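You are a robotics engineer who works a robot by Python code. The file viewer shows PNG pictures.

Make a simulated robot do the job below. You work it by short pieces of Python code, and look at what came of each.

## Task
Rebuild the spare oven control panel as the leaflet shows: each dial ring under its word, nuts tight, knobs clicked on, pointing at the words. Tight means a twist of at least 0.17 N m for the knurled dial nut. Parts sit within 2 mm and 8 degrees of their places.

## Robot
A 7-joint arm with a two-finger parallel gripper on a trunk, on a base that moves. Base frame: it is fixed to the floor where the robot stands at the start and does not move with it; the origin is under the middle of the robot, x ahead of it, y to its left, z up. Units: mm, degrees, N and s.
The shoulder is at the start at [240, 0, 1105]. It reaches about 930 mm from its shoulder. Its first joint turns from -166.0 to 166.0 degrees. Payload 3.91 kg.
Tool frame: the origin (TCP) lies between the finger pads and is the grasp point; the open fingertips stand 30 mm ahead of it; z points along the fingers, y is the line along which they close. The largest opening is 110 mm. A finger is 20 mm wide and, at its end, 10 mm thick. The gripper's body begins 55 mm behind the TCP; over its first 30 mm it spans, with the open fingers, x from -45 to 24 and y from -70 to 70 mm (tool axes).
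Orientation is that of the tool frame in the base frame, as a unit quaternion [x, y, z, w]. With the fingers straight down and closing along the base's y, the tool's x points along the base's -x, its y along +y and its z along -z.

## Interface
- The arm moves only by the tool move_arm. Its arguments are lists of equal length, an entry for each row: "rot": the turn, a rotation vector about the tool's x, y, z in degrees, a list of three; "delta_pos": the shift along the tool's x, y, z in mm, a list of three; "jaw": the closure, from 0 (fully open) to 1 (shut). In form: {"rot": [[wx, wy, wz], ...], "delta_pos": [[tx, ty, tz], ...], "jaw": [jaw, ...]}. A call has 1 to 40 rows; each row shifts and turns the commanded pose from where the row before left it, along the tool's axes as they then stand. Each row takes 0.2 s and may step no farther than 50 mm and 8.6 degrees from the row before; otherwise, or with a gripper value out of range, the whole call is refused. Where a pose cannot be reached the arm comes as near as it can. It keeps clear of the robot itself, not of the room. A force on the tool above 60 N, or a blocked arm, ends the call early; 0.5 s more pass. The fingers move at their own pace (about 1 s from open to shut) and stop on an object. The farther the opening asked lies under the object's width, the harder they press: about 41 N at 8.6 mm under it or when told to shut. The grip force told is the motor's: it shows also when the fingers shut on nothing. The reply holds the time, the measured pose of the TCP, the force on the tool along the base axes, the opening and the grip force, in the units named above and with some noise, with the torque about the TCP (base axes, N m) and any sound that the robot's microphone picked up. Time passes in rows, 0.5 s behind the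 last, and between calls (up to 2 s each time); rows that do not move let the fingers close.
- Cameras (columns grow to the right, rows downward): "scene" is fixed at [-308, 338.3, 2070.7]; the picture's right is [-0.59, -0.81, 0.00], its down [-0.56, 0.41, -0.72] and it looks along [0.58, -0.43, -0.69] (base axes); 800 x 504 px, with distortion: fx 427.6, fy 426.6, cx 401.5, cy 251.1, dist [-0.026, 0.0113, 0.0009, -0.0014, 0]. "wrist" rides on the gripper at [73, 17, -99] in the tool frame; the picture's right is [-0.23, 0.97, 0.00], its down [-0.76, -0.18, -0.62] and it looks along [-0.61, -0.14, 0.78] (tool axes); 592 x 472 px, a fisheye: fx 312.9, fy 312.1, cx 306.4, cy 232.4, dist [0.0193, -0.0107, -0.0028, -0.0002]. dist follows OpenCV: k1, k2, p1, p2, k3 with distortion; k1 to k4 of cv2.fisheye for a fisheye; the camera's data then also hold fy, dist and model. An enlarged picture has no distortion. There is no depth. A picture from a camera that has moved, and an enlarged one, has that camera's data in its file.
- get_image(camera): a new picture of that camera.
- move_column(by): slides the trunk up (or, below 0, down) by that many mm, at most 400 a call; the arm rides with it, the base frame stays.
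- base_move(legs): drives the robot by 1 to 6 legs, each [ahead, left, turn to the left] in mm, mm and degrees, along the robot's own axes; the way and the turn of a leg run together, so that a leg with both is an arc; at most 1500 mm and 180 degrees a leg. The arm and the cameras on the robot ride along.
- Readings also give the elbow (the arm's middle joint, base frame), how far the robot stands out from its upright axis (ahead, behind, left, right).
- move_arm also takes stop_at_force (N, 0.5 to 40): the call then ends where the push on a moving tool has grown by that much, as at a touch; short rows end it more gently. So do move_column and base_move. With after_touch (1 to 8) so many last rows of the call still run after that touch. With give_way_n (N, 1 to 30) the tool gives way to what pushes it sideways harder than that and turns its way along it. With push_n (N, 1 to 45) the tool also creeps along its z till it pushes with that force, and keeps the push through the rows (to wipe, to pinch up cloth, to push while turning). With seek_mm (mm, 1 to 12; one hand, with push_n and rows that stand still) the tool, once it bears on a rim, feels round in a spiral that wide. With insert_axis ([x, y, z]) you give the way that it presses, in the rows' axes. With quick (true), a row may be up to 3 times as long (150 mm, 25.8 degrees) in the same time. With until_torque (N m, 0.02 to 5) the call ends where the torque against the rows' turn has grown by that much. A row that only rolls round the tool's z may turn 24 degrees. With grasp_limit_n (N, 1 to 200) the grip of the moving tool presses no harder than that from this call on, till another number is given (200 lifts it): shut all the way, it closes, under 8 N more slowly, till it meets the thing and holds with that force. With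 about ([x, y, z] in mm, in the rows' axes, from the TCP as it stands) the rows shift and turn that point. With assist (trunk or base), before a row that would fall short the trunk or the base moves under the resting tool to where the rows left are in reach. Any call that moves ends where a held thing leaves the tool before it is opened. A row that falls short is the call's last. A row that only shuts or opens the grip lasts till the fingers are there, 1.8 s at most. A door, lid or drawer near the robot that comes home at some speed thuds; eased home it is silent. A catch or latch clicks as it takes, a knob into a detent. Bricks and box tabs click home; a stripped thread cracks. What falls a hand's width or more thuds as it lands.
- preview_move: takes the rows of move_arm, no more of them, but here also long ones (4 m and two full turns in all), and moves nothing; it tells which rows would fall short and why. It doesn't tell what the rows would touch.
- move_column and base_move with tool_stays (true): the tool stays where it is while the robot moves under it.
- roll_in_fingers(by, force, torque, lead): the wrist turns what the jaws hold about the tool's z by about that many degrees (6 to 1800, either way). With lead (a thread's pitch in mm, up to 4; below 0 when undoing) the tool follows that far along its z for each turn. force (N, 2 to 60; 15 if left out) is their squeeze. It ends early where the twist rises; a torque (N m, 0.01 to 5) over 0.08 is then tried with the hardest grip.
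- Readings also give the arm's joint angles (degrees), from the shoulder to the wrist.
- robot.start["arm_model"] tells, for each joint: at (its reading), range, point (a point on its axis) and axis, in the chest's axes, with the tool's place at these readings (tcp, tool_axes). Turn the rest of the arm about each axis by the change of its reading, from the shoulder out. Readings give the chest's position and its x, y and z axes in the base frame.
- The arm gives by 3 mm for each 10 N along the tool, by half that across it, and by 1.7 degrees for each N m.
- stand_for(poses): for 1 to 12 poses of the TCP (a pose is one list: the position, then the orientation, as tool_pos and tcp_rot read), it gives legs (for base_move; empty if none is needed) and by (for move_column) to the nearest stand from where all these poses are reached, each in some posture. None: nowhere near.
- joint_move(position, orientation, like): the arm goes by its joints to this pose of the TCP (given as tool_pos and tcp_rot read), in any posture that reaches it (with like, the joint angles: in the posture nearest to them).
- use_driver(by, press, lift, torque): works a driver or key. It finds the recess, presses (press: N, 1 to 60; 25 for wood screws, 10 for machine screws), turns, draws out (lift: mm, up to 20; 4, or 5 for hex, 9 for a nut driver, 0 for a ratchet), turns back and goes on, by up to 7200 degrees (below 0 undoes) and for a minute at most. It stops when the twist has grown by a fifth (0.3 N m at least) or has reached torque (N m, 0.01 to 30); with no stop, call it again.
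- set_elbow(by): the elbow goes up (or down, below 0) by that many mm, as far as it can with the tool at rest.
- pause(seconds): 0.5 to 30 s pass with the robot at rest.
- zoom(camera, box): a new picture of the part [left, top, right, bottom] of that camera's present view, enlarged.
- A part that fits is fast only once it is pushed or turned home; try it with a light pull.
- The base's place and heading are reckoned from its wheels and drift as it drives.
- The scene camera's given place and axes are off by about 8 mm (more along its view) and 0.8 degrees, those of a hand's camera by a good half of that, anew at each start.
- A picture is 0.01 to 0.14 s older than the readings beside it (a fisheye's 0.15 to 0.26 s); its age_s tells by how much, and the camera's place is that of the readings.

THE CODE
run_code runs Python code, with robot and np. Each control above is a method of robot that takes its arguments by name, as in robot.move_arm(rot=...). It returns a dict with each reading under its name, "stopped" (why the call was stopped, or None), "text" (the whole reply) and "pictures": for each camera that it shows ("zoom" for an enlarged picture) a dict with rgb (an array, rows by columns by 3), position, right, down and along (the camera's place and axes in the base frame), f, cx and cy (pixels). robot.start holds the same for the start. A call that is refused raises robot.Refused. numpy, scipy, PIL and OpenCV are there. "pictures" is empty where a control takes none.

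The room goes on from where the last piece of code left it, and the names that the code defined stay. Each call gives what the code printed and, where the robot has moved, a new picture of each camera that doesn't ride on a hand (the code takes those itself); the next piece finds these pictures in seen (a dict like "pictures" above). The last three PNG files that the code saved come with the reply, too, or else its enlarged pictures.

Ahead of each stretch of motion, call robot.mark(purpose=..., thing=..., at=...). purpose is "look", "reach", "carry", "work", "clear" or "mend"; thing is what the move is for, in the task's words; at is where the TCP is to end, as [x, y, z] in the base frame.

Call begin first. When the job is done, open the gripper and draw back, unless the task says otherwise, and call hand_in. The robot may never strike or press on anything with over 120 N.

Request:
begin()

```text
The code runs in /workdir/runs/start0.
clock: 0.0
tool_pos: [459.0, -212.9, 1176.7]
tcp_rot: [0.0, 1.0, 0.0, 0.0]
force: [0.1, -0.9, 0.1]
ft_torque: [-0.01, 0.01, -0.03]
grip_width: 110.0
grip_force: 0.0
joint angles: [106.4, 103.1, -48.8, 121.9, -54.1, 115.2, -151.4]
elbow: [166.0, -337.8, 1210.9]
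trunk travel left (down, up): [-620.0, 63.0]
robot x, y, heading: [0.1, 3.1, -0.1]
stands out: [510.0, 340.0, 340.0, 414.0]
chest position: [139.5, 0.4, 1103.5]
chest axes: [[1.0, 0.0, 0.0], [0.0, 1.0, 0.0], [0.0, 0.0, 1.0]]
at 0 s; pictures: scene
```

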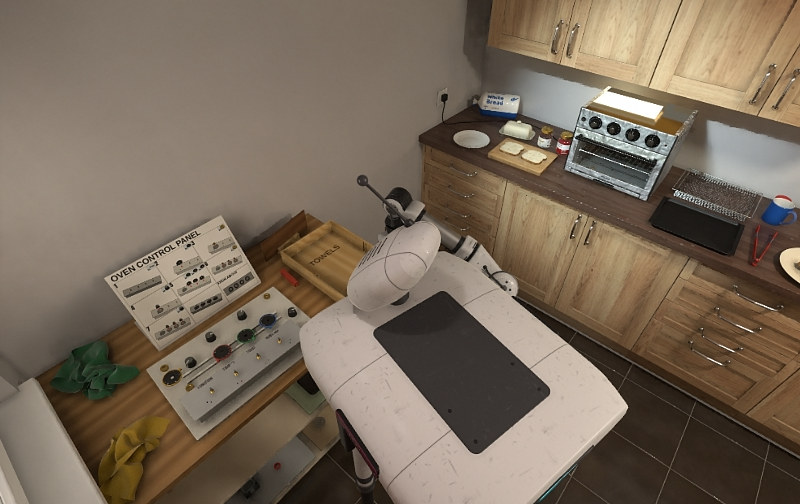

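```python
import numpy as np, cv2
from PIL import Image
print(robot.start.keys())
print(robot.start['arm_model'])
def save(p,name): Image.fromarray(p['rgb']).save(name)
z=robot.zoom(camera='scene',box=[95,205,275,355]); print(z['text']); zl=z['pictures']['zoom']; save(zl,'z1.png')
z=robot.zoom(camera='scene',box=[140,280,320,445]); zp=z['pictures']['zoom']; save(zp,'z2.png')
print({k:v for k,v in zp.items() if k!='rgb'}, zp['rgb'].shape)
w=robot.get_image(camera='wrist'); save(w['pictures']['wrist'],'w.png'); print(w['text'])
```

```text
dict_keys(['stopped', 'text', 'clock', 'tool_pos', 'tcp_rot', 'force', 'ft_torque', 'grip_width', 'grip_force', 'joint angles', 'elbow', 'trunk travel left (down, up)', 'robot x, y, heading', 'stands out', 'chest position', 'chest axes', 'pictures', 'arm_model'])
{'at': [106.41, 103.06, -48.81, 121.86, -54.12, 115.16, -151.38], 'range': [[-164.0, 164.0], [-66.0, 124.0], [-147.0, 147.0], [2.0, 147.0], [-164.0, 164.0], [-115.0, 115.0], [-172.0, 172.0]], 'point': [[100.0, 0.0, 100.0], [100.0, 0.0, 0.0], [70.3, -100.9, 24.4], [27.9, -338.9, 104.0], [125.3, -318.2, 171.7], [319.7, -212.0, 275.9], [319.8, -212.0, 205.9]], 'axis': [[0.0, 0.0, -1.0], [-0.9593, 0.2825, 0.0], [-0.2752, -0.9344, 0.226], [-0.5837, 0.3492, 0.7331], [0.7941, 0.4339, 0.4256], [-0.4794, 0.8776, -0.0002], [0.0005, 0.0, -1.0]], 'slides': [False, False, False, False, False, False, False], 'tcp': [319.8, -212.0, 70.9], 'tool_axes': [[-1.0, -0.0004, -0.0005], [-0.0004, 1.0, 0.0], [0.0005, 0.0, -1.0]]}
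3.33 times; it has an f, cx and cy of its own
{'position': array([-308. ,  338.3, 2070.7]), 'right': array([-0.5912, -0.8065,  0.    ]), 'down': array([-0.557 ,  0.4083, -0.7232]), 'along': array([ 0.5833, -0.4276, -0.6906]), 'f': 1294.7, 'cx': 922.2, 'cy': -87.7, 'age_s': 0.103} (506, 800, 3)
taken
at 0 s; pictures: z1.png, z2.png, w.png
```

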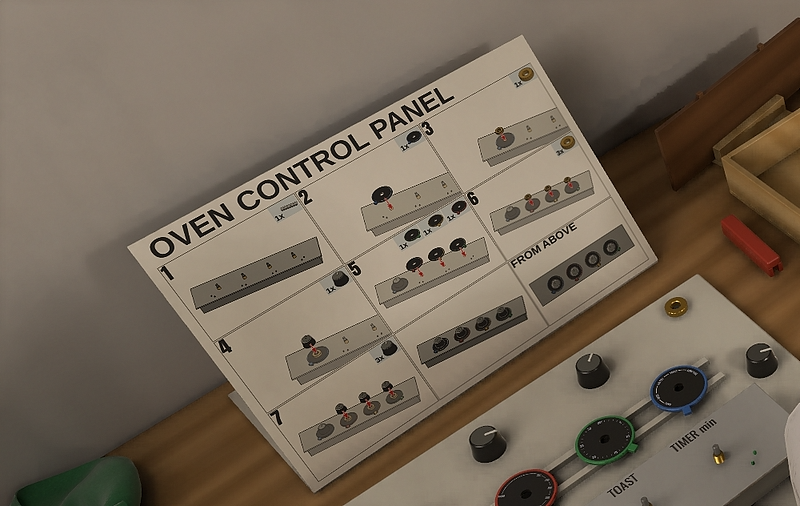

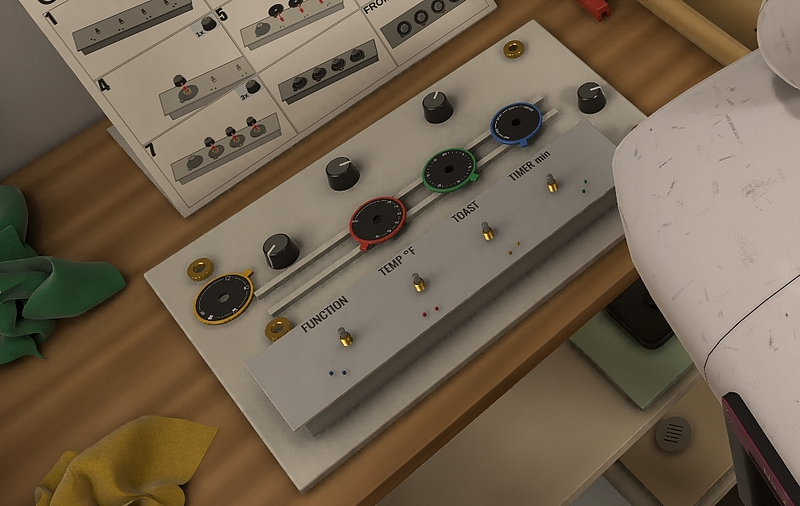

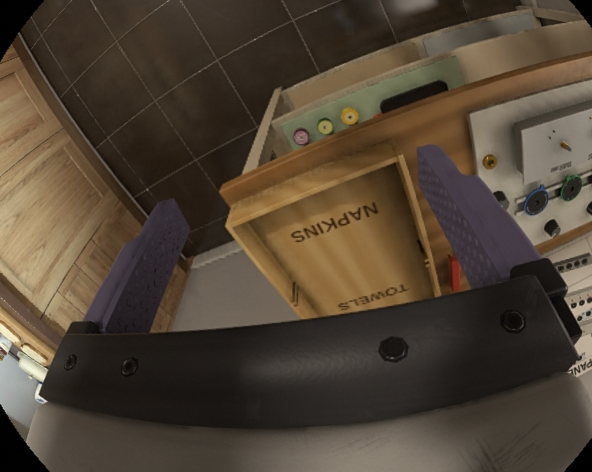

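```python
def zm(cam,box,name,scale=1):
    z=robot.zoom(camera=cam,box=list(map(int,box))); p=z['pictures']['zoom']
    im=Image.fromarray(p['rgb'])
    if scale!=1: im=im.resize((int(im.width*scale),int(im.height*scale)),Image.LANCZOS)
    im.save(name); print(z['text']); return p
a=zm('scene',[105,250,200,310],'z1.png',1.5)
b=zm('scene',[160,222,255,282],'z2.png',1.5)
c=zm('scene',[165,262,265,325],'z3.png',1.5)
```

```text
8.29 times; it has an f, cx and cy of its own
8.33 times; it has an f, cx and cy of its own
7.92 times; it has an f, cx and cy of its own
at 0 s; pictures: z1.png, z2.png, z3.png
```

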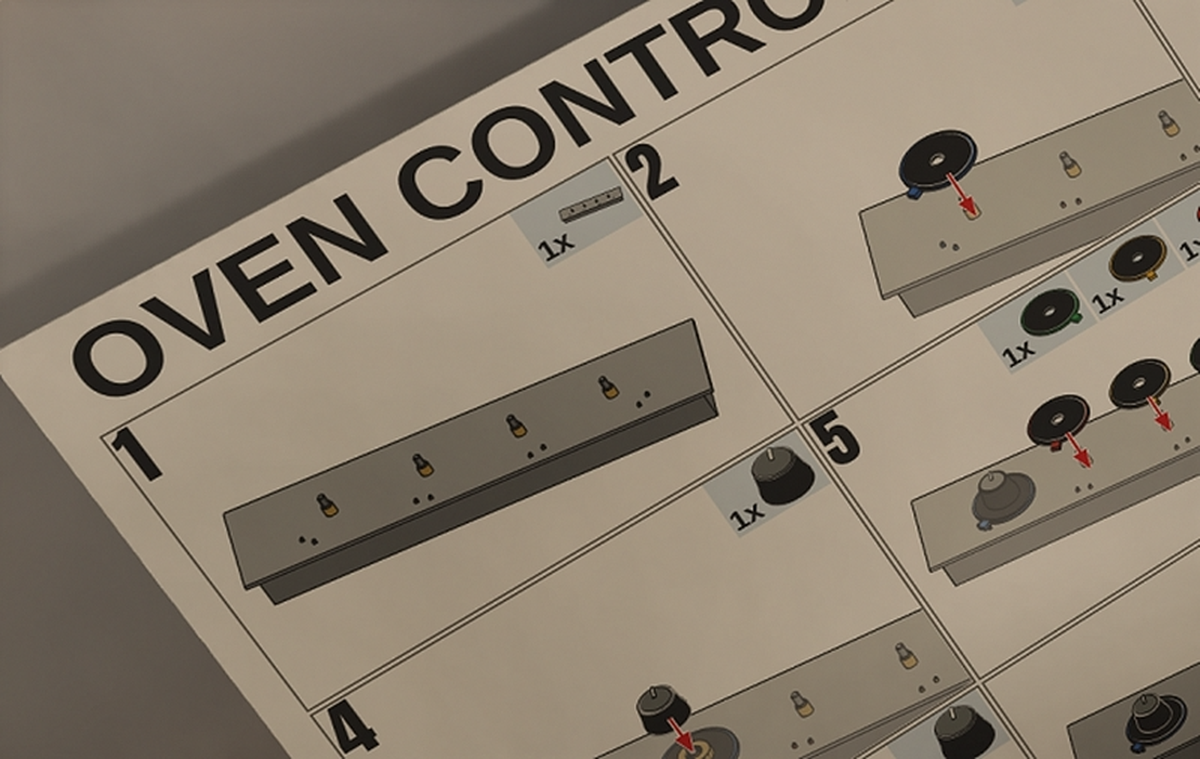

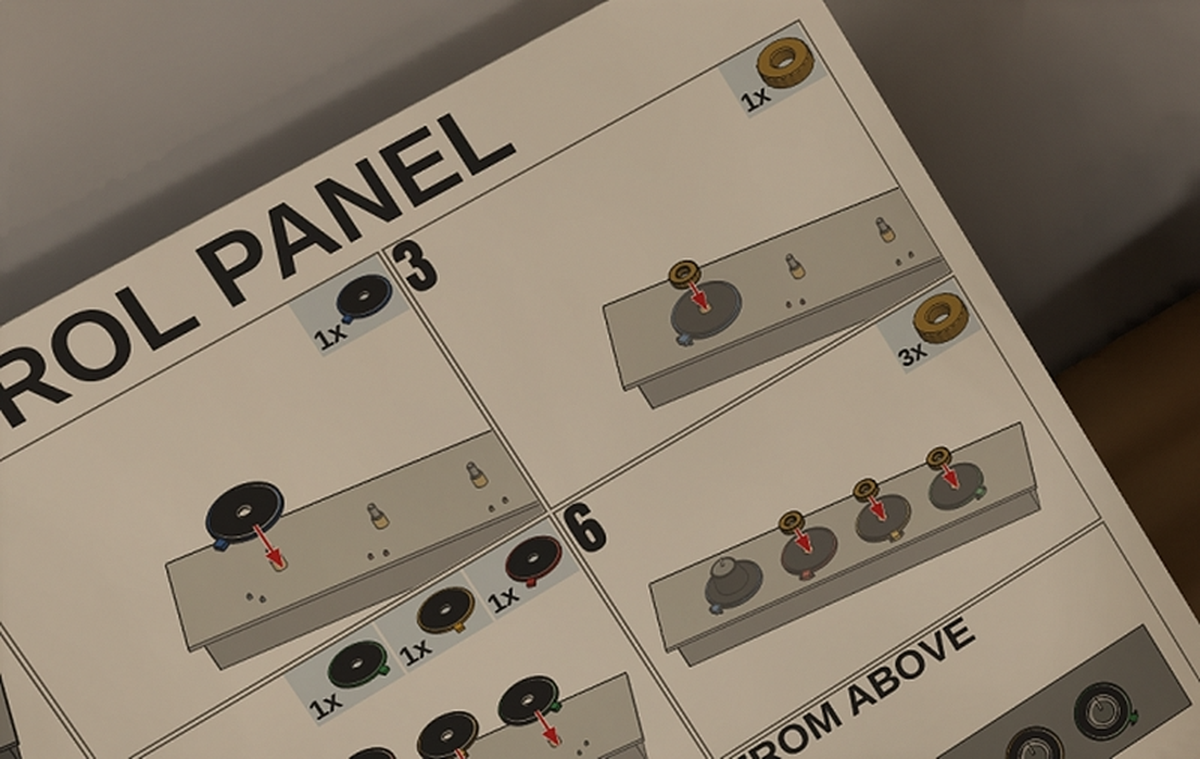

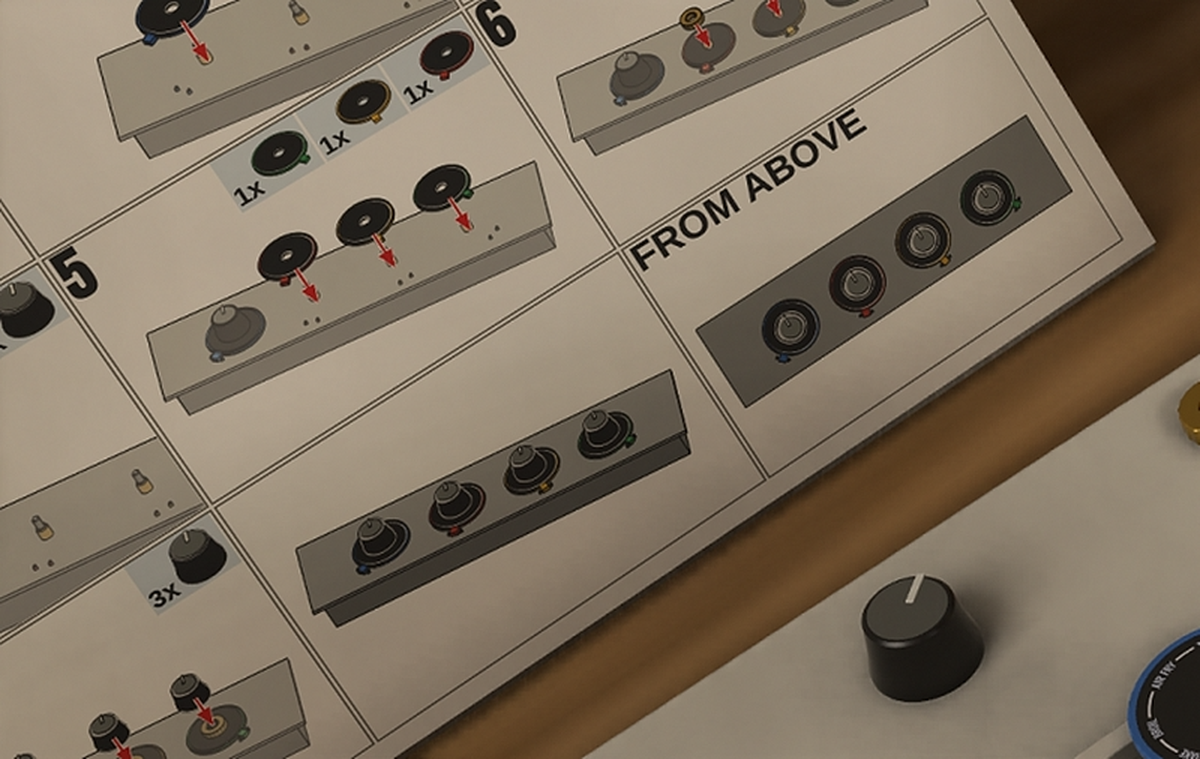

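```python
a=zm('scene',[145,345,235,405],'z1.png',1.5)
b=zm('scene',[195,315,285,385],'z2.png',1.5)
c=zm('scene',[230,285,320,350],'z3.png',1.5)
```

```text
8.29 times; it has an f, cx and cy of its own
7.14 times; it has an f, cx and cy of its own
7.73 times; it has an f, cx and cy of its own
at 0 s; pictures: z1.png, z2.png, z3.png
```

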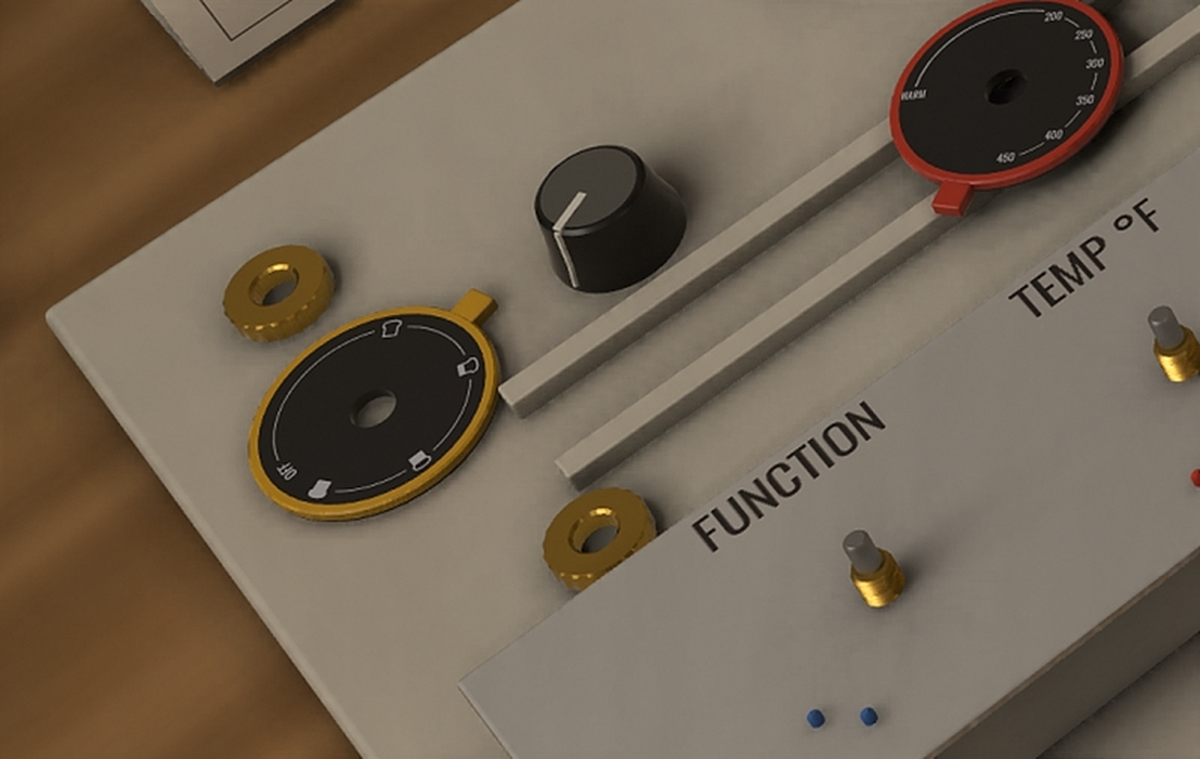

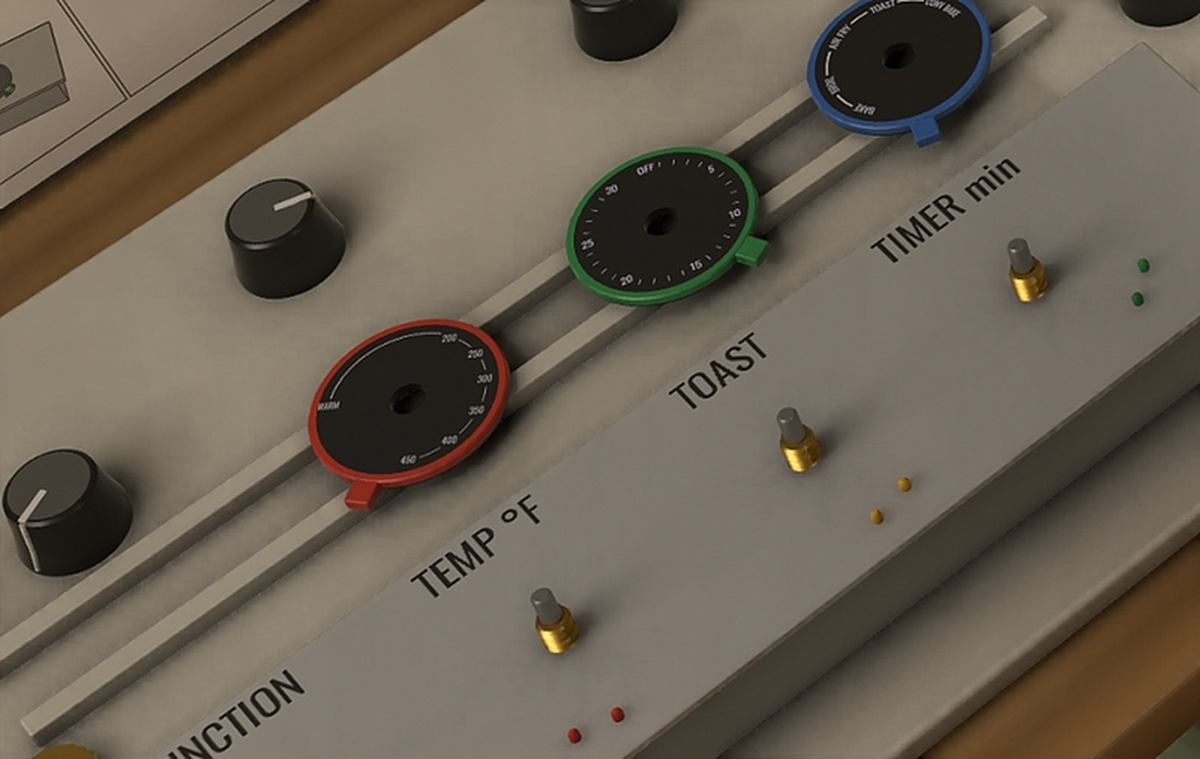

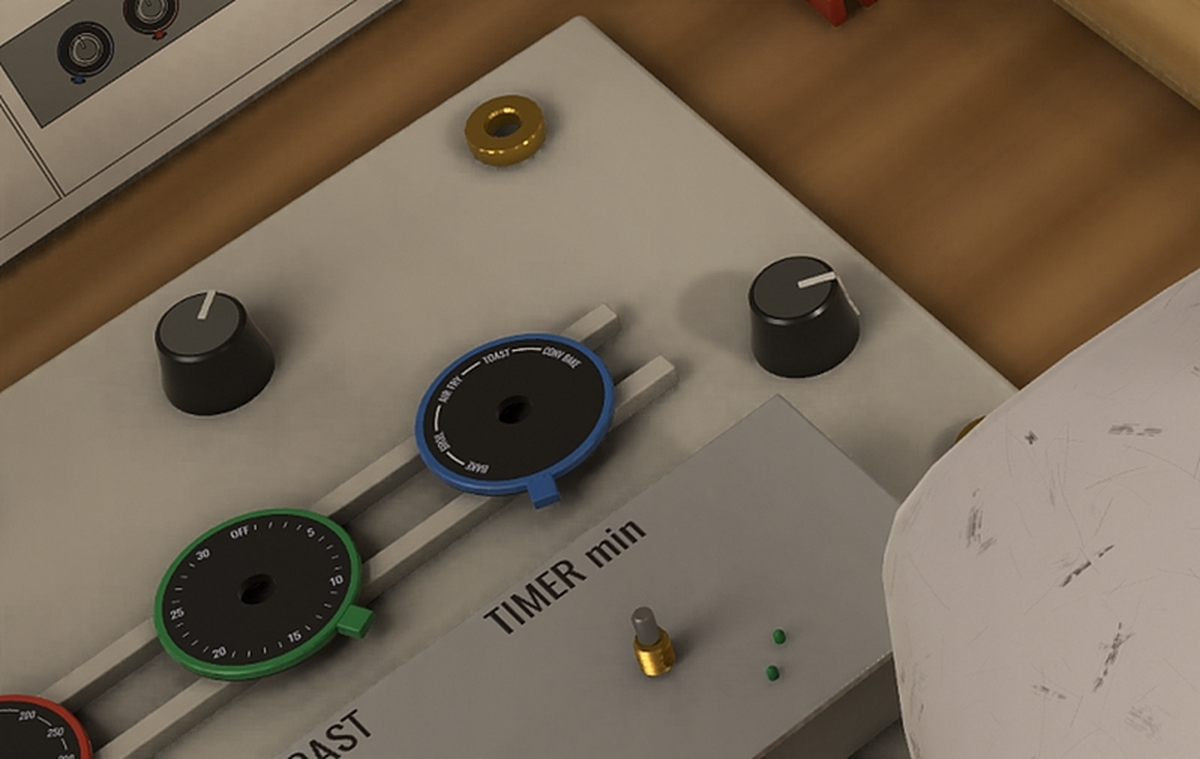

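```python
SA,SB,SC=a,b,c
w0=robot.get_image(camera='wrist')['pictures']['wrist']
print({k:v for k,v in w0.items() if k!='rgb'})
wz0=zm('wrist',[460,80,592,250],'z1.png',2)
print({k:v for k,v in wz0.items() if k!='rgb'}, wz0['rgb'].shape)
s0=robot.start['pictures']['scene']
print({k:v for k,v in s0.items() if k!='rgb'})
```

```text
{'position': array([ 386.2, -195.9, 1273.9]), 'right': array([2.266e-01, 9.739e-01, 3.000e-04]), 'down': array([ 0.7621, -0.1775,  0.6227]), 'along': array([ 0.6066, -0.1408, -0.7825]), 'f': 312.9, 'cx': 306.4, 'cy': 232.4, 'fy': 312.1, 'dist': array([ 0.0193, -0.0107, -0.0028, -0.0002]), 'model': 'fisheye', 'age_s': 0.197}
2.02 times; it has an f, cx and cy of its own
{'position': array([ 386.2, -195.9, 1273.9]), 'right': array([2.266e-01, 9.739e-01, 3.000e-04]), 'down': array([ 0.7621, -0.1775,  0.6227]), 'along': array([ 0.6066, -0.1408, -0.7825]), 'f': 632.5, 'cx': -337.0, 'cy': 519.4, 'age_s': 0.197} (592, 592, 3)
{'position': array([-308. ,  338.3, 2070.7]), 'right': array([-0.5912, -0.8065,  0.    ]), 'down': array([-0.557 ,  0.4083, -0.7232]), 'along': array([ 0.5833, -0.4276, -0.6906]), 'f': 427.6, 'cx': 401.5, 'cy': 251.1, 'fy': 426.6, 'dist': array([-0.026 ,  0.0113,  0.0009, -0.0014,  0.    ]), 'model': 'radial', 'age_s': 0.103}
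at 0 s; pictures: z1.png
```

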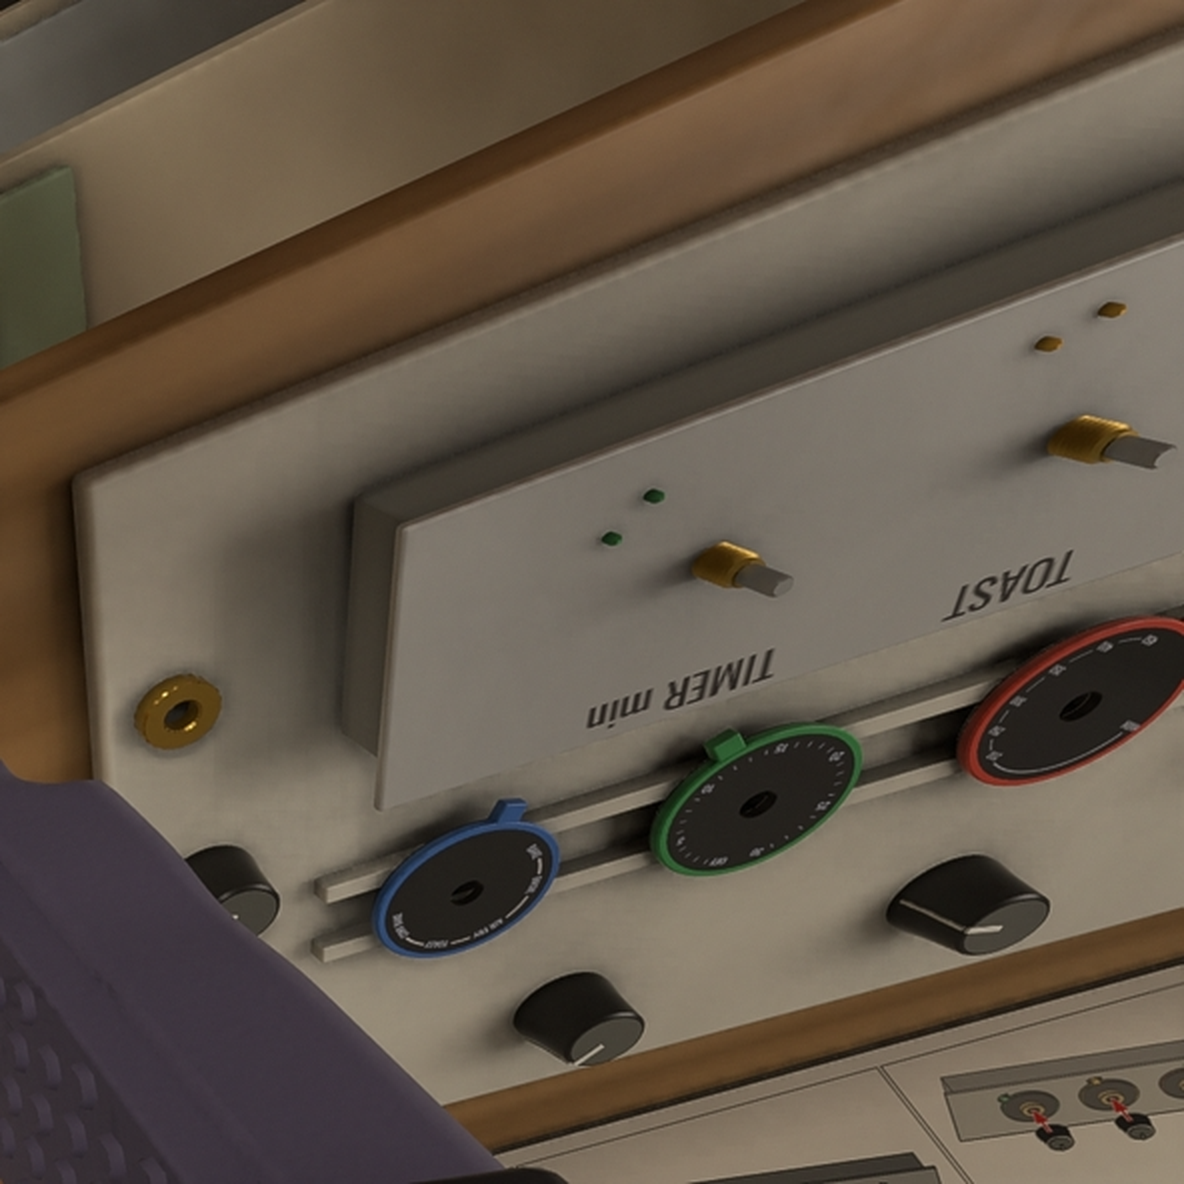

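```python
from scipy.spatial.transform import Rotation as Rot
from scipy.optimize import least_squares
np.set_printoptions(precision=2,suppress=True,linewidth=150)
def ray(p,uv,s=1):
    u=(uv[0]+0.5)/s-0.5; v=(uv[1]+0.5)/s-0.5
    d=p['along']+p['right']*(u-p['cx'])/p['f']+p['down']*(v-p['cy'])/p['f']
    return np.array(p['position'],float), d/np.linalg.norm(d)
def tri(rays):
    A=np.zeros((3,3));b=np.zeros(3)
    for o,d in rays:
        M=np.eye(3)-np.outer(d,d);A+=M;b+=M@o
    X=np.linalg.solve(A,b)
    return X,[round(float(np.linalg.norm(np.cross(X-o,d))),2) for o,d in rays]
def onz(r,z):
    o,d=r; return o+d*(z-o[2])/d[2]
pts={'timer top':((SC,(643,614)),(783,586)),'gpin1':((SC,(780,636)),(611,539)),'gpin2':((SC,(772,673)),(654,496)),
'blue c':((SC,(513,409)),(467,892)),'green c':((SC,(257,589)),(757,804)),'red c':((SB,(408,398)),(1080,706)),
'panel corner':((SC,(779,396)),(381,809)),'knob3 top':((SC,(200,324)),(605,1039)),'knob2 top':((SB,(269,211)),(1003,926)),
'toast top':((SB,(788,415)),(1166,458)),'ypin':((SB,(905,484)),(1048,344)),'rail':((SC,(664,362)),(320,886))}
for k,((p,uv),w) in pts.items():
    print(k,*tri([ray(p,uv,1.5),ray(wz0,w,2)]))
```

```text
timer top [594.78 181.85 903.94] [8.86, 8.86]
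gpin1 [582.28 150.52 879.68] [8.26, 8.26]
gpin2 [571.64 157.99 879.86] [8.0, 8.0]
blue c [730.61 173.79 850.46] [10.2, 10.2]
green c [711.08 262.36 853.1 ] [10.16, 10.16]
red c [691.96 350.61 855.73] [9.89, 9.89]
panel corner [666.02 111.42 875.81] [9.77, 9.77]
knob3 top [807.64 238.92 864.14] [11.11, 11.11]
knob2 top [778.46 361.34 866.65] [10.91, 10.91]
toast top [577.3  262.44 906.82] [9.13, 9.13]
ypin [550.03 242.62 883.62] [7.93, 7.93]
rail [726.71 127.33 839.06] [8.11, 8.11]
at 0 s; pictures: none, as the robot has not moved
```

```python
def S(p,uv,z): return onz(ray(p,uv,1.5),z)
L={'func top':S(SA,(857,538),908),'temp top':S(SB,(541,595),907),'toast top':S(SB,(788,415),906),'timer top':S(SC,(643,614),905),
'yellow':S(SA,(374,409),845),'ytab':S(SA,(485,294),845),'nutA':S(SA,(275,285),850),'nutB':S(SA,(596,531),850),'nutC':S(SC,(504,122),845),
'knob1':S(SA,(588,186),865),'knob4':S(SC,(795,287),862),'matcorner':S(SA,(48,314),840),'matc2':S(SC,(580,16),835),
'blue':S(SC,(513,409),850),'btab':S(SC,(546,499),850),'bl':S(SC,(415,425),850),'br':S(SC,(614,398),850),
'pc1':S(SA,(460,684),882),'pc2':S(SC,(779,396),878),'bp1':S(SA,(816,718),884),'bp2':S(SA,(869,716),884)}
for k,v in L.items(): print(k,v)
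def Ryaw(yaw): return Rot.from_euler('z',yaw,degrees=True)*Rot.from_quat([0,1,0,0])
for name,P in [('blue',[730,174,875]),('func',[545,425,910]),('yellow',[665,520,868]),('nutA',[715,530,868]),('knob3',[808,239,880]),('knob2',[778,361,880])]:
    for yaw in (-60,12,90):
        r=robot.stand_for(poses=[P+list(Ryaw(yaw).as_quat())]); print(name,yaw,r['text'])
```

```text
func top [534.99 421.03 908.  ]
temp top [551.05 341.72 907.  ]
toast top [566.58 261.64 906.  ]
timer top [582.9  181.66 905.  ]
yellow [688.82 512.91 845.  ]
ytab [705.92 480.64 845.  ]
nutA [736.53 523.04 850.  ]
nutB [617.33 476.91 850.  ]
nutC [831.45 129.52 845.  ]
knob1 [705.92 447.74 865.  ]
knob4 [699.99  87.07 862.  ]
matcorner [771.03 574.25 840.  ]
matc2 [869.1   88.76 835.  ]
blue [717.68 174.64 850.  ]
btab [680.4 180.3 850. ]
bl [729.62 201.11 850.  ]
br [703.36 148.08 850.  ]
pc1 [572.05 511.1  882.  ]
pc2 [651.74 112.42 878.  ]
bp1 [512.28 445.64 884.  ]
bp2 [505.4  435.41 884.  ]
blue -60 legs: []
by: 0.0
blue 12 legs: []
by: 0.0
blue 90 legs: []
by: 0.0
func -60 legs: []
by: 0.0
func 12 legs: []
by: 0.0
func 90 legs: []
by: 0.0
yellow -60 legs: [[75.0, 75.0, 0.0]]
by: 0.0
yellow 12 legs: [[75.0, 75.0, 0.0]]
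by: 0.0
yellow 90 legs: [[75.0, 75.0, 0.0]]
by: 0.0
nutA -60 legs: [[150.0, 75.0, 0.0]]
by: 0.0
nutA 12 legs: [[150.0, 75.0, 0.0]]
by: 0.0
nutA 90 legs: [[150.0, 75.0, 0.0]]
by: 0.0
knob3 -60 legs: [[75.0, 0.0, 0.0]]
by: 0.0
knob3 12 legs: [[75.0, 0.0, 0.0]]
by: 0.0
knob3 90 legs: [[75.0, 0.0, 0.0]]
by: 0.0
knob2 -60 legs: [[75.0, 75.0, 0.0]]
by: 0.0
knob2 12 legs: [[75.0, 75.0, 0.0]]
by: 0.0
knob2 90 legs: [[75.0, 75.0, 0.0]]
by: 0.0
at 0 s; pictures: scene
```

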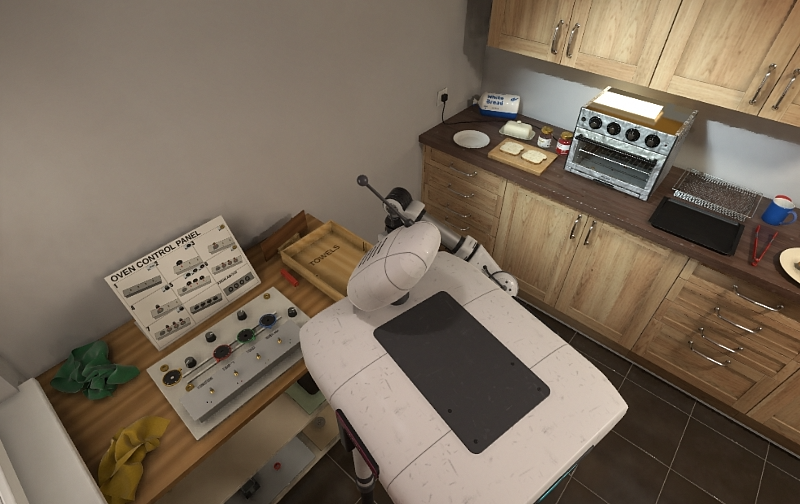

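```python
AM=robot.start['arm_model']
def fk(q):
    T=np.eye(4); 
    for i in range(7):
        ax=np.array(AM['axis'][i]);ax/=np.linalg.norm(ax);p=np.array(AM['point'][i])
        R=Rot.from_rotvec(ax*np.radians(q[i]-AM['at'][i])).as_matrix()
        M=np.eye(4);M[:3,:3]=R;M[:3,3]=p-R@p;T=T@M
        if i==2: el=(T@np.r_[AM['point'][3],1])[:3]
        if i==4: wr=(T@np.r_[AM['point'][5],1])[:3]
    return (T@np.r_[AM['tcp'],1])[:3], T[:3,:3]@np.array(AM['tool_axes']).T, el, wr
for q4 in (2,20,40,60,90,120,147):
    q=list(AM['at']);q[3]=q4;print(q4,np.linalg.norm(fk(q)[3]-[100,0,0]))
def sray(uv,p=s0):
    K=np.array([[p['f'],0,p['cx']],[0,p['fy'],p['cy']],[0,0,1]])
    pt=np.array([[uv]],float)
    n=(cv2.fisheye.undistortPoints(pt,K,np.array(p['dist'])) if p['model']=='fisheye' else cv2.undistortPoints(pt,K,np.array(p['dist'])))[0,0]
    d=p['along']+p['right']*n[0]+p['down']*n[1]; return np.array(p['position']),d/np.linalg.norm(d)
for uv in [(140,500),(300,368),(30,380),(105,500),(160,350),(260,283)]:
    print(uv,onz(sray(uv),830))
for uv in [(222,187),(400,108),(590,55)]:
    print(uv,onz(sray(uv,w0),830))
for uv in [(330,455),(275,500)]:
    print(uv,onz(sray(uv),0),onz(sray(uv),150))
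a=zm('scene',[0,300,420,504],'z1.png',1.5)
```

```text
2 721.0910790019701
20 721.2861892852371
40 700.6874201750074
60 658.7986187722678
90 558.9985427362074
120 421.1036416940706
147 272.1502754959425
(140, 500) [381.04 683.08 830.  ]
(300, 368) [488.71 165.48 830.  ]
(30, 380) [961.59 888.97 830.  ]
(105, 500) [435.24 757.54 830.  ]
(160, 350) [831.83 519.42 830.  ]
(260, 283) [920.75 122.01 830.  ]
(222, 187) [ 603.78 -390.97  830.  ]
(400, 108) [533.94 -89.3  830.  ]
(590, 55) [457.35 293.69 830.  ]
(330, 455) [520.25 145.85   0.  ] [460.25 159.79 150.  ]
(275, 500) [493.99 434.93   0.  ] [435.89 427.93 150.  ]
1.88 times; it has an f, cx and cy of its own
at 0 s; pictures: z1.png
```

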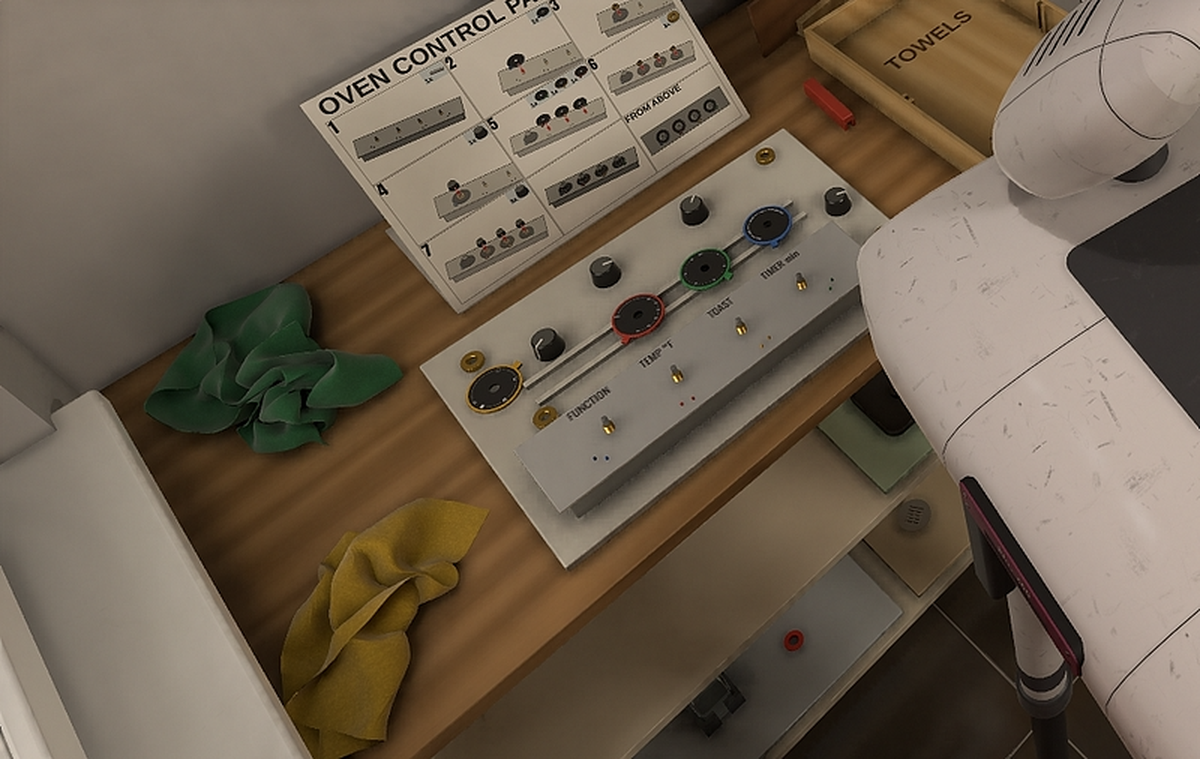

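```python
P=[[725,174,872],[540,423,910],[590,182,910],[693,513,868],[740,523,868],[836,130,866],[808,239,875],[778,361,875],[635,45,866],[740,523,960],[836,130,960],[590,182,990]]
r=robot.stand_for(poses=[p+list(Ryaw(12).as_quat()) for p in P]); print(r['text'])
cur=np.array(robot.start['tool_pos']);R0=Rot.from_quat(robot.start['tcp_rot'])
for p in ([808,239,880],[778,361,880],[693,513,868],[870,0,868],[900,0,868],[610,0,910],[560,0,910]):
    d=R0.inv().apply(np.array(p)-cur)
    r=robot.preview_move(rot=[[0,0,-12]],delta_pos=[list(d)],jaw=[0]); print(p,r['text'])
```

```text
legs: [[75.0, 150.0, 0.0]]
by: 0.0
[808, 239, 880] every row is in reach
[778, 361, 880] every row is in reach
[693, 513, 868] every row is in reach
[870, 0, 868] every row is in reach
[900, 0, 868] every row is in reach
[610, 0, 910] every row is in reach
[560, 0, 910] every row is in reach
at 0 s; pictures: scene
```

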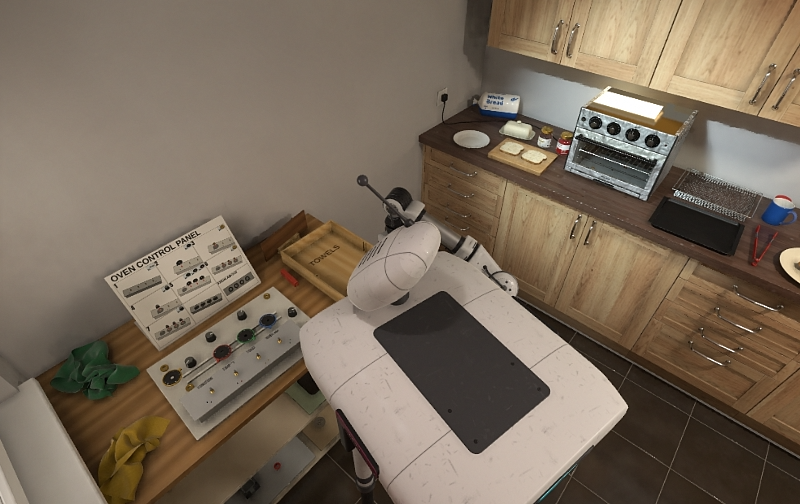

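```python
robot.mark(purpose='reach',thing='blue FUNCTION dial ring',at=[493,7,1177])
r=robot.base_move(legs=[[15,120,12]]); print(r['text'])
last=r
w=robot.get_image(camera='wrist'); save(w['pictures']['wrist'],'w.png'); print(w.keys())
```

```text
clock: 1.9
tool_pos: [495.1, 3.8, 1175.1]
tcp_rot: [-0.1, 0.995, 0.0, 0.0]
force: [0.5, -0.4, -0.6]
ft_torque: [-0.02, -0.01, -0.02]
grip_width: 110.0
grip_force: 0.1
joint angles: [106.4, 103.1, -48.8, 121.9, -54.1, 115.2, -151.4]
elbow: [231.1, -177.2, 1210.6]
trunk travel left (down, up): [-620.0, 63.0]
robot x, y, heading: [1.0, 121.1, 11.6]
stands out: [510.0, 340.0, 340.0, 413.0]
chest position: [138.4, 147.9, 1103.9]
chest axes: [[0.9799, 0.1996, -0.0002], [-0.1996, 0.9799, -0.0003], [0.0001, 0.0003, 1.0]]
dict_keys(['stopped', 'text', 'taken', 'pictures'])
at 2 s; pictures: scene, w.png
```

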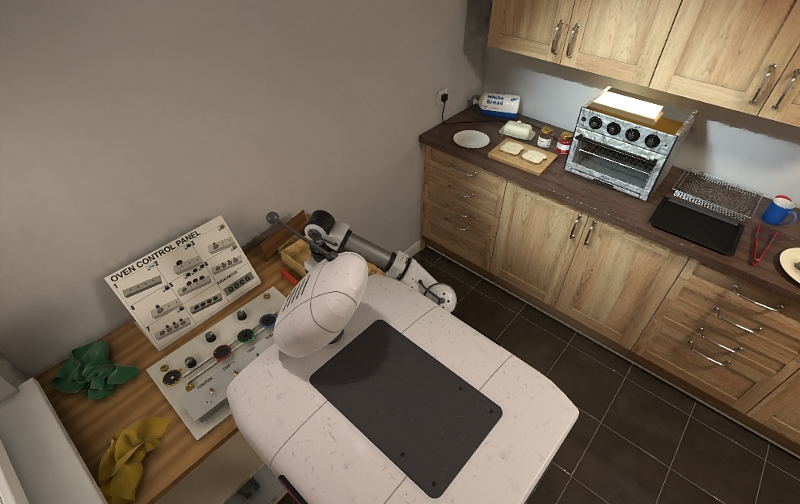

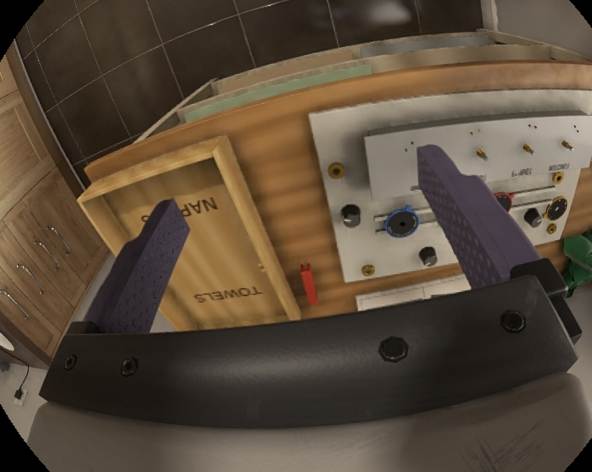

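```python
np.set_printoptions(precision=4,suppress=True,linewidth=150)
for i in range(5):
    p=robot.get_image(camera='wrist')['pictures']['wrist']; print(p['position'],p['right'],p['down'],p['along'])
print(last['tool_pos'],last['tcp_rot'])
V1=p
V1a=zm('wrist',[305,110,465,290],'z1.png',2)
V1b=zm('wrist',[455,105,592,245],'z2.png',2)
print(V1a['rgb'].shape,V1b['rgb'].shape)
```

```text
[ 419.5    6.8 1275.2] [0.0282 0.9996 0.0001] [ 0.781  -0.0221  0.6241] [ 0.6239 -0.0175 -0.7813]
[ 419.5    6.8 1275.2] [0.0282 0.9996 0.0001] [ 0.781  -0.0221  0.6241] [ 0.6239 -0.0175 -0.7813]
[ 419.5    6.8 1275.2] [0.0282 0.9996 0.0001] [ 0.781  -0.0221  0.6241] [ 0.6239 -0.0175 -0.7813]
[ 419.5    6.8 1275.2] [0.0282 0.9996 0.0001] [ 0.781  -0.0221  0.6241] [ 0.6239 -0.0175 -0.7813]
[ 419.5    6.8 1275.2] [0.0282 0.9996 0.0001] [ 0.781  -0.0221  0.6241] [ 0.6239 -0.0175 -0.7813]
[495.1, 3.8, 1175.1] [-0.1, 0.995, 0.0, 0.0]
2.88 times; it has an f, cx and cy of its own
2.12 times; it has an f, cx and cy of its own
(592, 592, 3) (592, 592, 3)
at 2 s; pictures: z1.png, z2.png
```

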